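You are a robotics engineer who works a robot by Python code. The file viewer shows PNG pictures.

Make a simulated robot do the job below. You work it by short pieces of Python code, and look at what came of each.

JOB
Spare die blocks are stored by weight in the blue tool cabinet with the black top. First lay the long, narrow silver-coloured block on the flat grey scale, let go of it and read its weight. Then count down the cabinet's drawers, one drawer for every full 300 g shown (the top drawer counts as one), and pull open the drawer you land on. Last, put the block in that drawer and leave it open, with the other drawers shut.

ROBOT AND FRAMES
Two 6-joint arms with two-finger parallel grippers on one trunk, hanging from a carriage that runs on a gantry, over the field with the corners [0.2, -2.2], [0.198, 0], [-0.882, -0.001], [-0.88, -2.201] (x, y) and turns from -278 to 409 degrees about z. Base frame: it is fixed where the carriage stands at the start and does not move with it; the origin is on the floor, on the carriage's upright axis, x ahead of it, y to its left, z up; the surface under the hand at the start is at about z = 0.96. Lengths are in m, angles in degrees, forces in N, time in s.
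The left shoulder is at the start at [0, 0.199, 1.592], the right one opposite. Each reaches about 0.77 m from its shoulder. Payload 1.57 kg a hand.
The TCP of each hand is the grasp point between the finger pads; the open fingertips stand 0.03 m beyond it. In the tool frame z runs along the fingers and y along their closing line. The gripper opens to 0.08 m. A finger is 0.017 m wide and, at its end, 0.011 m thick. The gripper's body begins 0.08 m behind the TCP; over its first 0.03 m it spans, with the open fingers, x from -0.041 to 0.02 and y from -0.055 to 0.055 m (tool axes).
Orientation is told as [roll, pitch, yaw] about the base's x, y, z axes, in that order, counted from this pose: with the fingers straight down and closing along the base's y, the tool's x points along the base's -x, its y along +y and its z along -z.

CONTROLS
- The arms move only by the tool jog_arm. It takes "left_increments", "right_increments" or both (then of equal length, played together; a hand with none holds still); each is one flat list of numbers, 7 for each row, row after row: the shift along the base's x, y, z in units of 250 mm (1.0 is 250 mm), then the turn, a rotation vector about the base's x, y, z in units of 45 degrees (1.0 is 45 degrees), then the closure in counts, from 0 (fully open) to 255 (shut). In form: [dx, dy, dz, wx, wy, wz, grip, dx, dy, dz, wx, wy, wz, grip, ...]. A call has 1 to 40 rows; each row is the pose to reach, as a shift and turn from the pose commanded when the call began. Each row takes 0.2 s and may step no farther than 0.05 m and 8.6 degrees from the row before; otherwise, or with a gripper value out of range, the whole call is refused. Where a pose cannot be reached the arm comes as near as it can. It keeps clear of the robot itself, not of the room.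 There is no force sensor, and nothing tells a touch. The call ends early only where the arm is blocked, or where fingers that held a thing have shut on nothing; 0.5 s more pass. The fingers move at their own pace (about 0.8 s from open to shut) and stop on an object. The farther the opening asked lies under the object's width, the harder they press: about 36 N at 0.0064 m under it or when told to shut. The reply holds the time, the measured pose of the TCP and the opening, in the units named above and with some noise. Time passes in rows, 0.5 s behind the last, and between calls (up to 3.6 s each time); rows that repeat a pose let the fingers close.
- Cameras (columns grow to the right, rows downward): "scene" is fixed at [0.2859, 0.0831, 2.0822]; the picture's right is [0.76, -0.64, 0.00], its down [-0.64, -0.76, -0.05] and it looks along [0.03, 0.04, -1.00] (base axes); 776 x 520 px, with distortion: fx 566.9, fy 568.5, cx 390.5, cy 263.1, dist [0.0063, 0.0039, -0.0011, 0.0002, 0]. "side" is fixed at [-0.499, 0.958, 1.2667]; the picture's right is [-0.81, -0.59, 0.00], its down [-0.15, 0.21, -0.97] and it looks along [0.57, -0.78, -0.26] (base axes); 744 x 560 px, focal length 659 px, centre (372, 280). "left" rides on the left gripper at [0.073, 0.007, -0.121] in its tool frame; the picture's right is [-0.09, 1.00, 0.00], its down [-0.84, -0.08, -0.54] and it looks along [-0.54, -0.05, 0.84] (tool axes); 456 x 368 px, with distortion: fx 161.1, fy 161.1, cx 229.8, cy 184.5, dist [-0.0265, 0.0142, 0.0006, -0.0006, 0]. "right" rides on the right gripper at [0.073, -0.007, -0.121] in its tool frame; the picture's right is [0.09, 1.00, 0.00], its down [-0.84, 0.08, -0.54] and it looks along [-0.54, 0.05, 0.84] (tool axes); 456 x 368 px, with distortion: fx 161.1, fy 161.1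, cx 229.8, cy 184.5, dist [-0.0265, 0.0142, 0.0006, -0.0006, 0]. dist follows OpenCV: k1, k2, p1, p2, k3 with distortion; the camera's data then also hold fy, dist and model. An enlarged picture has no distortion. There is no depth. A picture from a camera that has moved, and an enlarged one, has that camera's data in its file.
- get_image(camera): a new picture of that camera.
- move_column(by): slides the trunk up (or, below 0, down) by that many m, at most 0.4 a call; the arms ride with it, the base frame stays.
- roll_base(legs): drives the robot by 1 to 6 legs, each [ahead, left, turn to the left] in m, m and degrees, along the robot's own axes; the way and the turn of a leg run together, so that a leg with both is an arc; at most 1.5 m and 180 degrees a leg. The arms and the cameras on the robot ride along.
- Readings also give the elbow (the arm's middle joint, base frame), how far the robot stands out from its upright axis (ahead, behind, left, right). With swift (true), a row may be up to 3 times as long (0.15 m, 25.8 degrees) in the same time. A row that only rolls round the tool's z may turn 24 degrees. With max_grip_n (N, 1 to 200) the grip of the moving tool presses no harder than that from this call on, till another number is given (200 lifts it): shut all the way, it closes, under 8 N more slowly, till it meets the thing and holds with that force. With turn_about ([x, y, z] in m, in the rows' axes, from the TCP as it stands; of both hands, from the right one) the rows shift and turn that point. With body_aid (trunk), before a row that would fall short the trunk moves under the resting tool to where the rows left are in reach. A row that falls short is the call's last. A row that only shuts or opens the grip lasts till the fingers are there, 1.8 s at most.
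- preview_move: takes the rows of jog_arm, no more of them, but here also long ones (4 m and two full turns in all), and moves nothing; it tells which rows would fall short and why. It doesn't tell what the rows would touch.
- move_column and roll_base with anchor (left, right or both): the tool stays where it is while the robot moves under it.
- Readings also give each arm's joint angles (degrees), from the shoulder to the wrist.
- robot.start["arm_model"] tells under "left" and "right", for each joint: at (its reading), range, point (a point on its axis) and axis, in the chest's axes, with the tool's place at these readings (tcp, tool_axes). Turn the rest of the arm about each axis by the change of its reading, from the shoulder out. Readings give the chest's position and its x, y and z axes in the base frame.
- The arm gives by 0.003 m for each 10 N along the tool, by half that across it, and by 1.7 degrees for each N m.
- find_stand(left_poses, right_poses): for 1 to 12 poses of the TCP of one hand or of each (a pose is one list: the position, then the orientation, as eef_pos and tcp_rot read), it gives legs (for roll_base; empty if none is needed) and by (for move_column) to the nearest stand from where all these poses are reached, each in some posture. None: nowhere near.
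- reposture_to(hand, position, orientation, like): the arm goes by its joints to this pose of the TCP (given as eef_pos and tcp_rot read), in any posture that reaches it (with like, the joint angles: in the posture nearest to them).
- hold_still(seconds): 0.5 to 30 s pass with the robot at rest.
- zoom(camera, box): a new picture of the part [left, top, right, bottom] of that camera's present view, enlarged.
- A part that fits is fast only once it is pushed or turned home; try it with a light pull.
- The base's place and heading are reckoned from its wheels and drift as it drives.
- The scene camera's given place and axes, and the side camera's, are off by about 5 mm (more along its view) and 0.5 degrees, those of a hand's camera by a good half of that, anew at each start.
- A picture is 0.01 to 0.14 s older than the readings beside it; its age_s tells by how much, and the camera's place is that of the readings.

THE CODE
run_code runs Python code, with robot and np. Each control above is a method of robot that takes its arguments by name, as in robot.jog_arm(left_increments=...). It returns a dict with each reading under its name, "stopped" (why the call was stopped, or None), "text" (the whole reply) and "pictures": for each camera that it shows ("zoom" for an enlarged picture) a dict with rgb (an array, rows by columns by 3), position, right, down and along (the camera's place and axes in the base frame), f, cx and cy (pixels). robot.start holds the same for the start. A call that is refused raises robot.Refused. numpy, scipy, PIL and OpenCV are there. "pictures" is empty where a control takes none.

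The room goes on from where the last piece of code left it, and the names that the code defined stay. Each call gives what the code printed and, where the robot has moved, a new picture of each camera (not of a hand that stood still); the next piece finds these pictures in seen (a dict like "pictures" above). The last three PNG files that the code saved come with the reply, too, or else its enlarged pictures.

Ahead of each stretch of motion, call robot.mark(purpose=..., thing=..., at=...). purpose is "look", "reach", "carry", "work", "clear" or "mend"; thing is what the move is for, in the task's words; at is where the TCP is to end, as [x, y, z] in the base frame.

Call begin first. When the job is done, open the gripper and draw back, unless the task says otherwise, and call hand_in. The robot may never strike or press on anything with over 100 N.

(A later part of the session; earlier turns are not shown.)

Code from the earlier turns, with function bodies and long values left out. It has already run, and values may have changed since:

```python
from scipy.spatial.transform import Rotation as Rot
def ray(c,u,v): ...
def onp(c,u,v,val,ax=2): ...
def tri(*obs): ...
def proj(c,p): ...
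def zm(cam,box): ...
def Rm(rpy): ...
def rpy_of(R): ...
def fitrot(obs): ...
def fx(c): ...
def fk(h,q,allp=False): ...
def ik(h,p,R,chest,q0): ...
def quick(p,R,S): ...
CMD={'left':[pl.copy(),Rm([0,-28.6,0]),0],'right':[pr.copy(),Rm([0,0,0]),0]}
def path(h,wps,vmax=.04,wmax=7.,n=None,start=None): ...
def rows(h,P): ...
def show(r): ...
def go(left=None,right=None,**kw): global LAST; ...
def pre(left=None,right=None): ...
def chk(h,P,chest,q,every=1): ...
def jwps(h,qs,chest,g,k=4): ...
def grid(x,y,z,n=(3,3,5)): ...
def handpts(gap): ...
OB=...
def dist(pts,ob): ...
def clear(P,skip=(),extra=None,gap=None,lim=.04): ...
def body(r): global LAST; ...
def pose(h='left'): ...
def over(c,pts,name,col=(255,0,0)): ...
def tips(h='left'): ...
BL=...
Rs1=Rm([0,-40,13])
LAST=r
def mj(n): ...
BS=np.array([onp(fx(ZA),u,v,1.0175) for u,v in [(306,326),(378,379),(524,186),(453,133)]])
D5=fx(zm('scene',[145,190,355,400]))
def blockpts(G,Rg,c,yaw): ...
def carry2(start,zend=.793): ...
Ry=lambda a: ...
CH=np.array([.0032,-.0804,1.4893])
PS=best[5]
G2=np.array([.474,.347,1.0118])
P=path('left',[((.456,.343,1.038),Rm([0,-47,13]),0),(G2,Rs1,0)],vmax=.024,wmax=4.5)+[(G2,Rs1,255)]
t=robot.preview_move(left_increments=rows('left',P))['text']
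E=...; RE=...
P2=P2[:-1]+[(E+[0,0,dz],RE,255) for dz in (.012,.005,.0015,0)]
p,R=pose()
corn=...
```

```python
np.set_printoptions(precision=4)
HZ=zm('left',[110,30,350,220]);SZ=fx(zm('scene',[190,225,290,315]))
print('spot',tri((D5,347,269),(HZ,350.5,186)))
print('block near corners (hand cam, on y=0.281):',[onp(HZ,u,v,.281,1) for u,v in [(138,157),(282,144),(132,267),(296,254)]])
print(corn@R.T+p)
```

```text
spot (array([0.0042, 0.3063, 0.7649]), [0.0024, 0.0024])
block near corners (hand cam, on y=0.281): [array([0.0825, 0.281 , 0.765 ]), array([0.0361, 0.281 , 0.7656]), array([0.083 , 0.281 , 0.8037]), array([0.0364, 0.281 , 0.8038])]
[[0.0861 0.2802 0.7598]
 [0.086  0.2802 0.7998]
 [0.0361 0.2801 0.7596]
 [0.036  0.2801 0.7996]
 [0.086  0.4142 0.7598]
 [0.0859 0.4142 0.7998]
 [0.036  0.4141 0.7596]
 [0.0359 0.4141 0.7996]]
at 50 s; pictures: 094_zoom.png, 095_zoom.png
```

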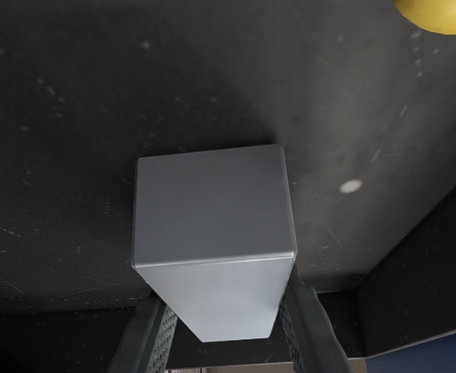

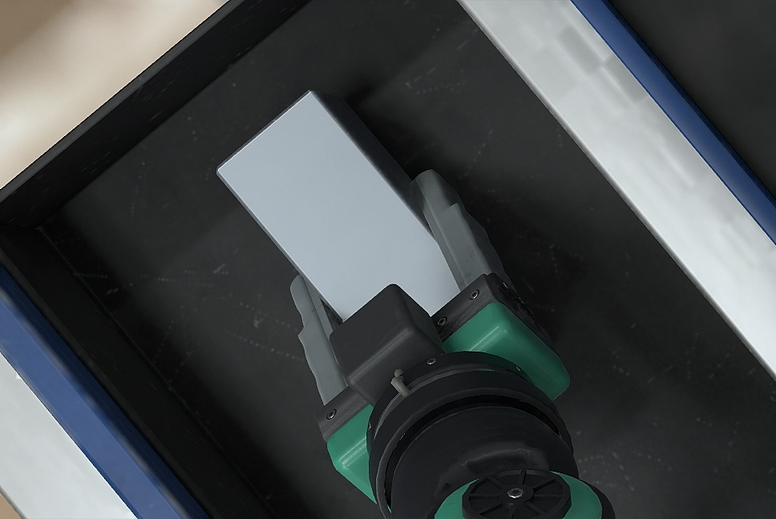

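```python
E2=E-[0,0,.0022]
P=[(E2,RE,255),(E2,RE,0)]
F=np.array([.055,.30,1.0])
P+=path('left',[((.06,.328,.85),Rm([0,-40,90]),0),(F,Rm([0,-44,86]),0)],start=P[-1],vmax=.035)
OB['block']=((.061,.347,.778),(.067,.025,.02),90)
np.set_printoptions(precision=3)
chk('left',P,CH,LAST['left_joint angles'],2);clear(P)
t=robot.preview_move(left_increments=rows('left',P))['text'];print(t)
if 'every row' in t:
    robot.mark(purpose='clear',thing='silver-coloured block in the second drawer',at=list(F))
    r=go(left=P)
    F1=fx(zm('side',[130,300,560,560]));F2=fx(zm('scene',[145,190,355,400]))
```

```text
0 [0.06  0.338 0.791] [ -0. -40.  90.] [  53.   -5.    0.   35. -100.  -23.  131.] 0.0 31.7
2 [0.06  0.337 0.799] [ -0. -40.  90.] [ 52.  -8.   0.  43. -89. -23. 119.] 0.0 31.7
4 [0.06  0.328 0.851] [ -0. -40.  90.] [ 48. -21.   0.  73. -54. -32.  84.] 0.0 23.3
6 [0.059 0.317 0.911] [ -0. -41.  89.] [ 43. -30.   0.  95. -44. -43.  73.] 0.0 12.2
8 [0.057 0.306 0.971] [ -0. -43.  87.] [ 37. -38.   0. 113. -41. -52.  70.] 0.0 2.5
9 [0.055 0.301 0.993] [ -0. -44.  86.] [ 34. -41.   0. 119. -41. -55.  69.] 0.007 0.0
10 [0.055 0.3   1.   ] [ -0. -44.  86.] [ 34. -42.   0. 120. -41. -55.  68.] 0.013 0.0
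0 {'block': -0.018, 'dfloor': 0.005, 'ratchet': 0.023}; 1 {'block': 0.014, 'dfloor': 0.005, 'ratchet': 0.023}; 2 {'block': 0.014, 'dfloor': 0.012, 'ratchet': 0.03}; 3 {'block': 0.014, 'dfloor': 0.035}; 4 {'block': 0.029}; 5 {}; 6 {}; 7 {}; 8 {}; 9 {}; 10 {}; 
every row is in reach
time: 53.0
left_eef_pos: [0.0544, 0.3008, 0.9995]
left_tcp_rot: [-0.4, -43.7, 86.3]
left_finger_gap: 0.08
left_joint angles: [34.6, -41.6, 0.0, 120.4, -40.9, -55.5, 68.4]
left_elbow: [-0.1411, 0.0198, 1.2395]
right_eef_pos: [0.1213, -0.3051, 0.9089]
right_tcp_rot: [0.1, -22.0, -12.2]
right_finger_gap: 0.0798
right_joint angles: [12.2, -40.0, 0.0, 108.4, 0.2, -46.5, -0.2]
right_elbow: [-0.1641, -0.2478, 1.236]
left joints allow a turn about the tool's z of: [0.0, 0.0]
trunk travel left (down, up): [-0.49, 0.146]
robot x, y, heading: [-0.0013, -0.0789, -0.2]
stands out: [0.286, 0.231, 0.412, 0.28]
chest position: [0.003, -0.0798, 1.4894]
chest axes: [[1.0, 0.0, 0.0], [0.0, 1.0, 0.0], [0.0, 0.0, 1.0]]
at 53 s; pictures: scene, left, side, 098_zoom.png, 099_zoom.png
```

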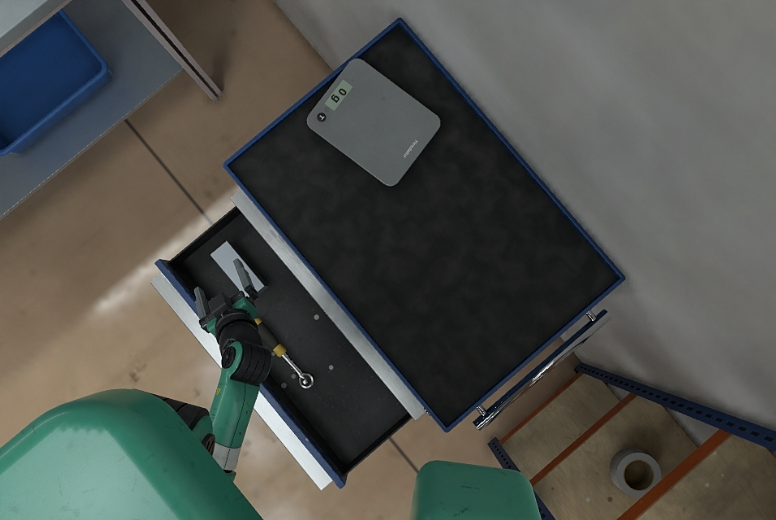

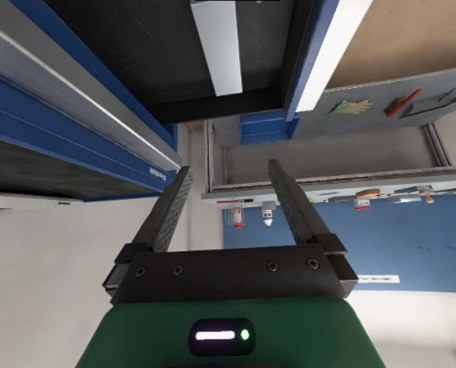

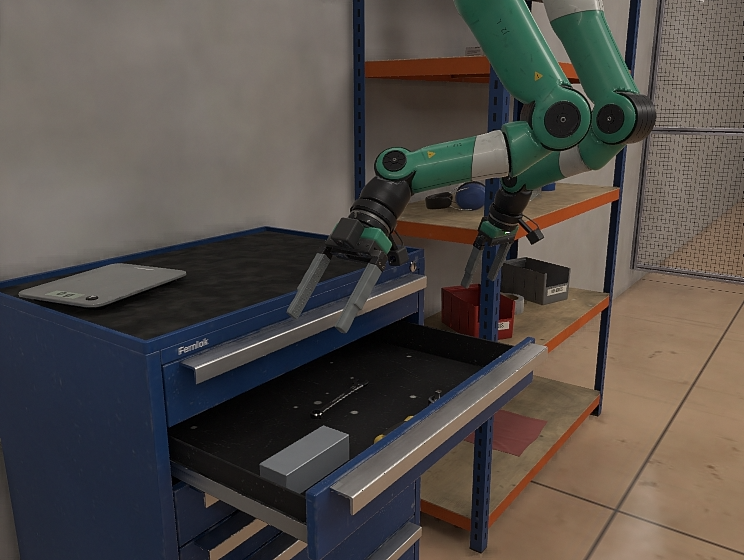

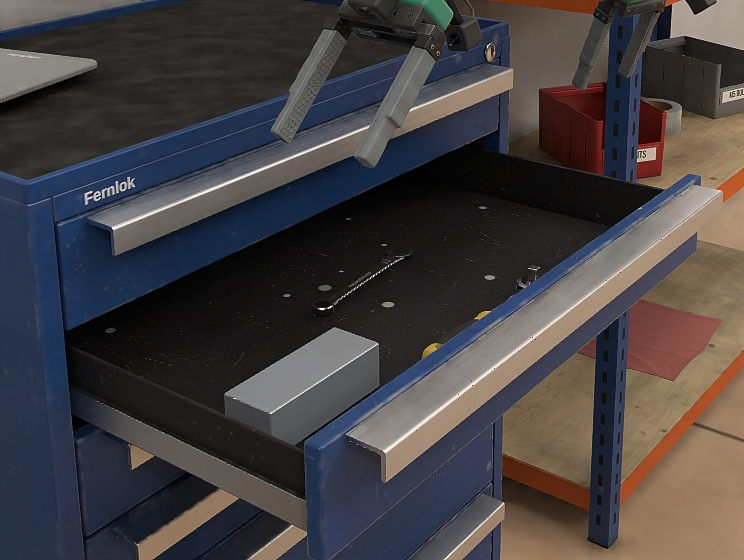

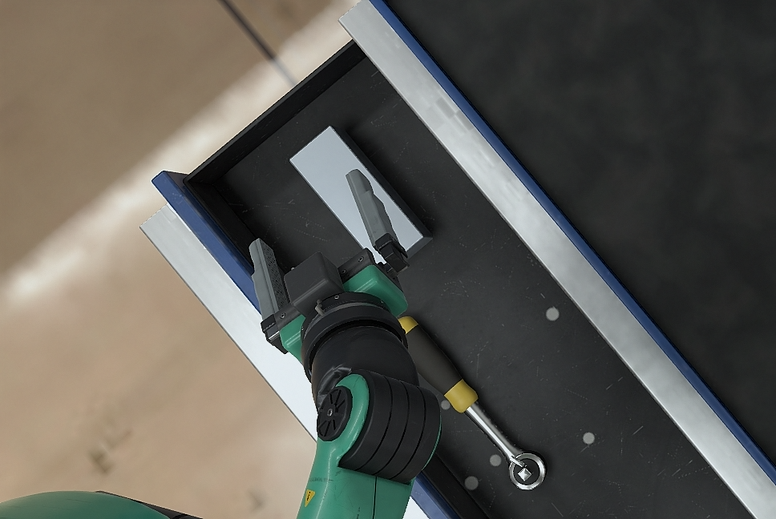

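Request:
hand_in()

```text
Handed in.
```

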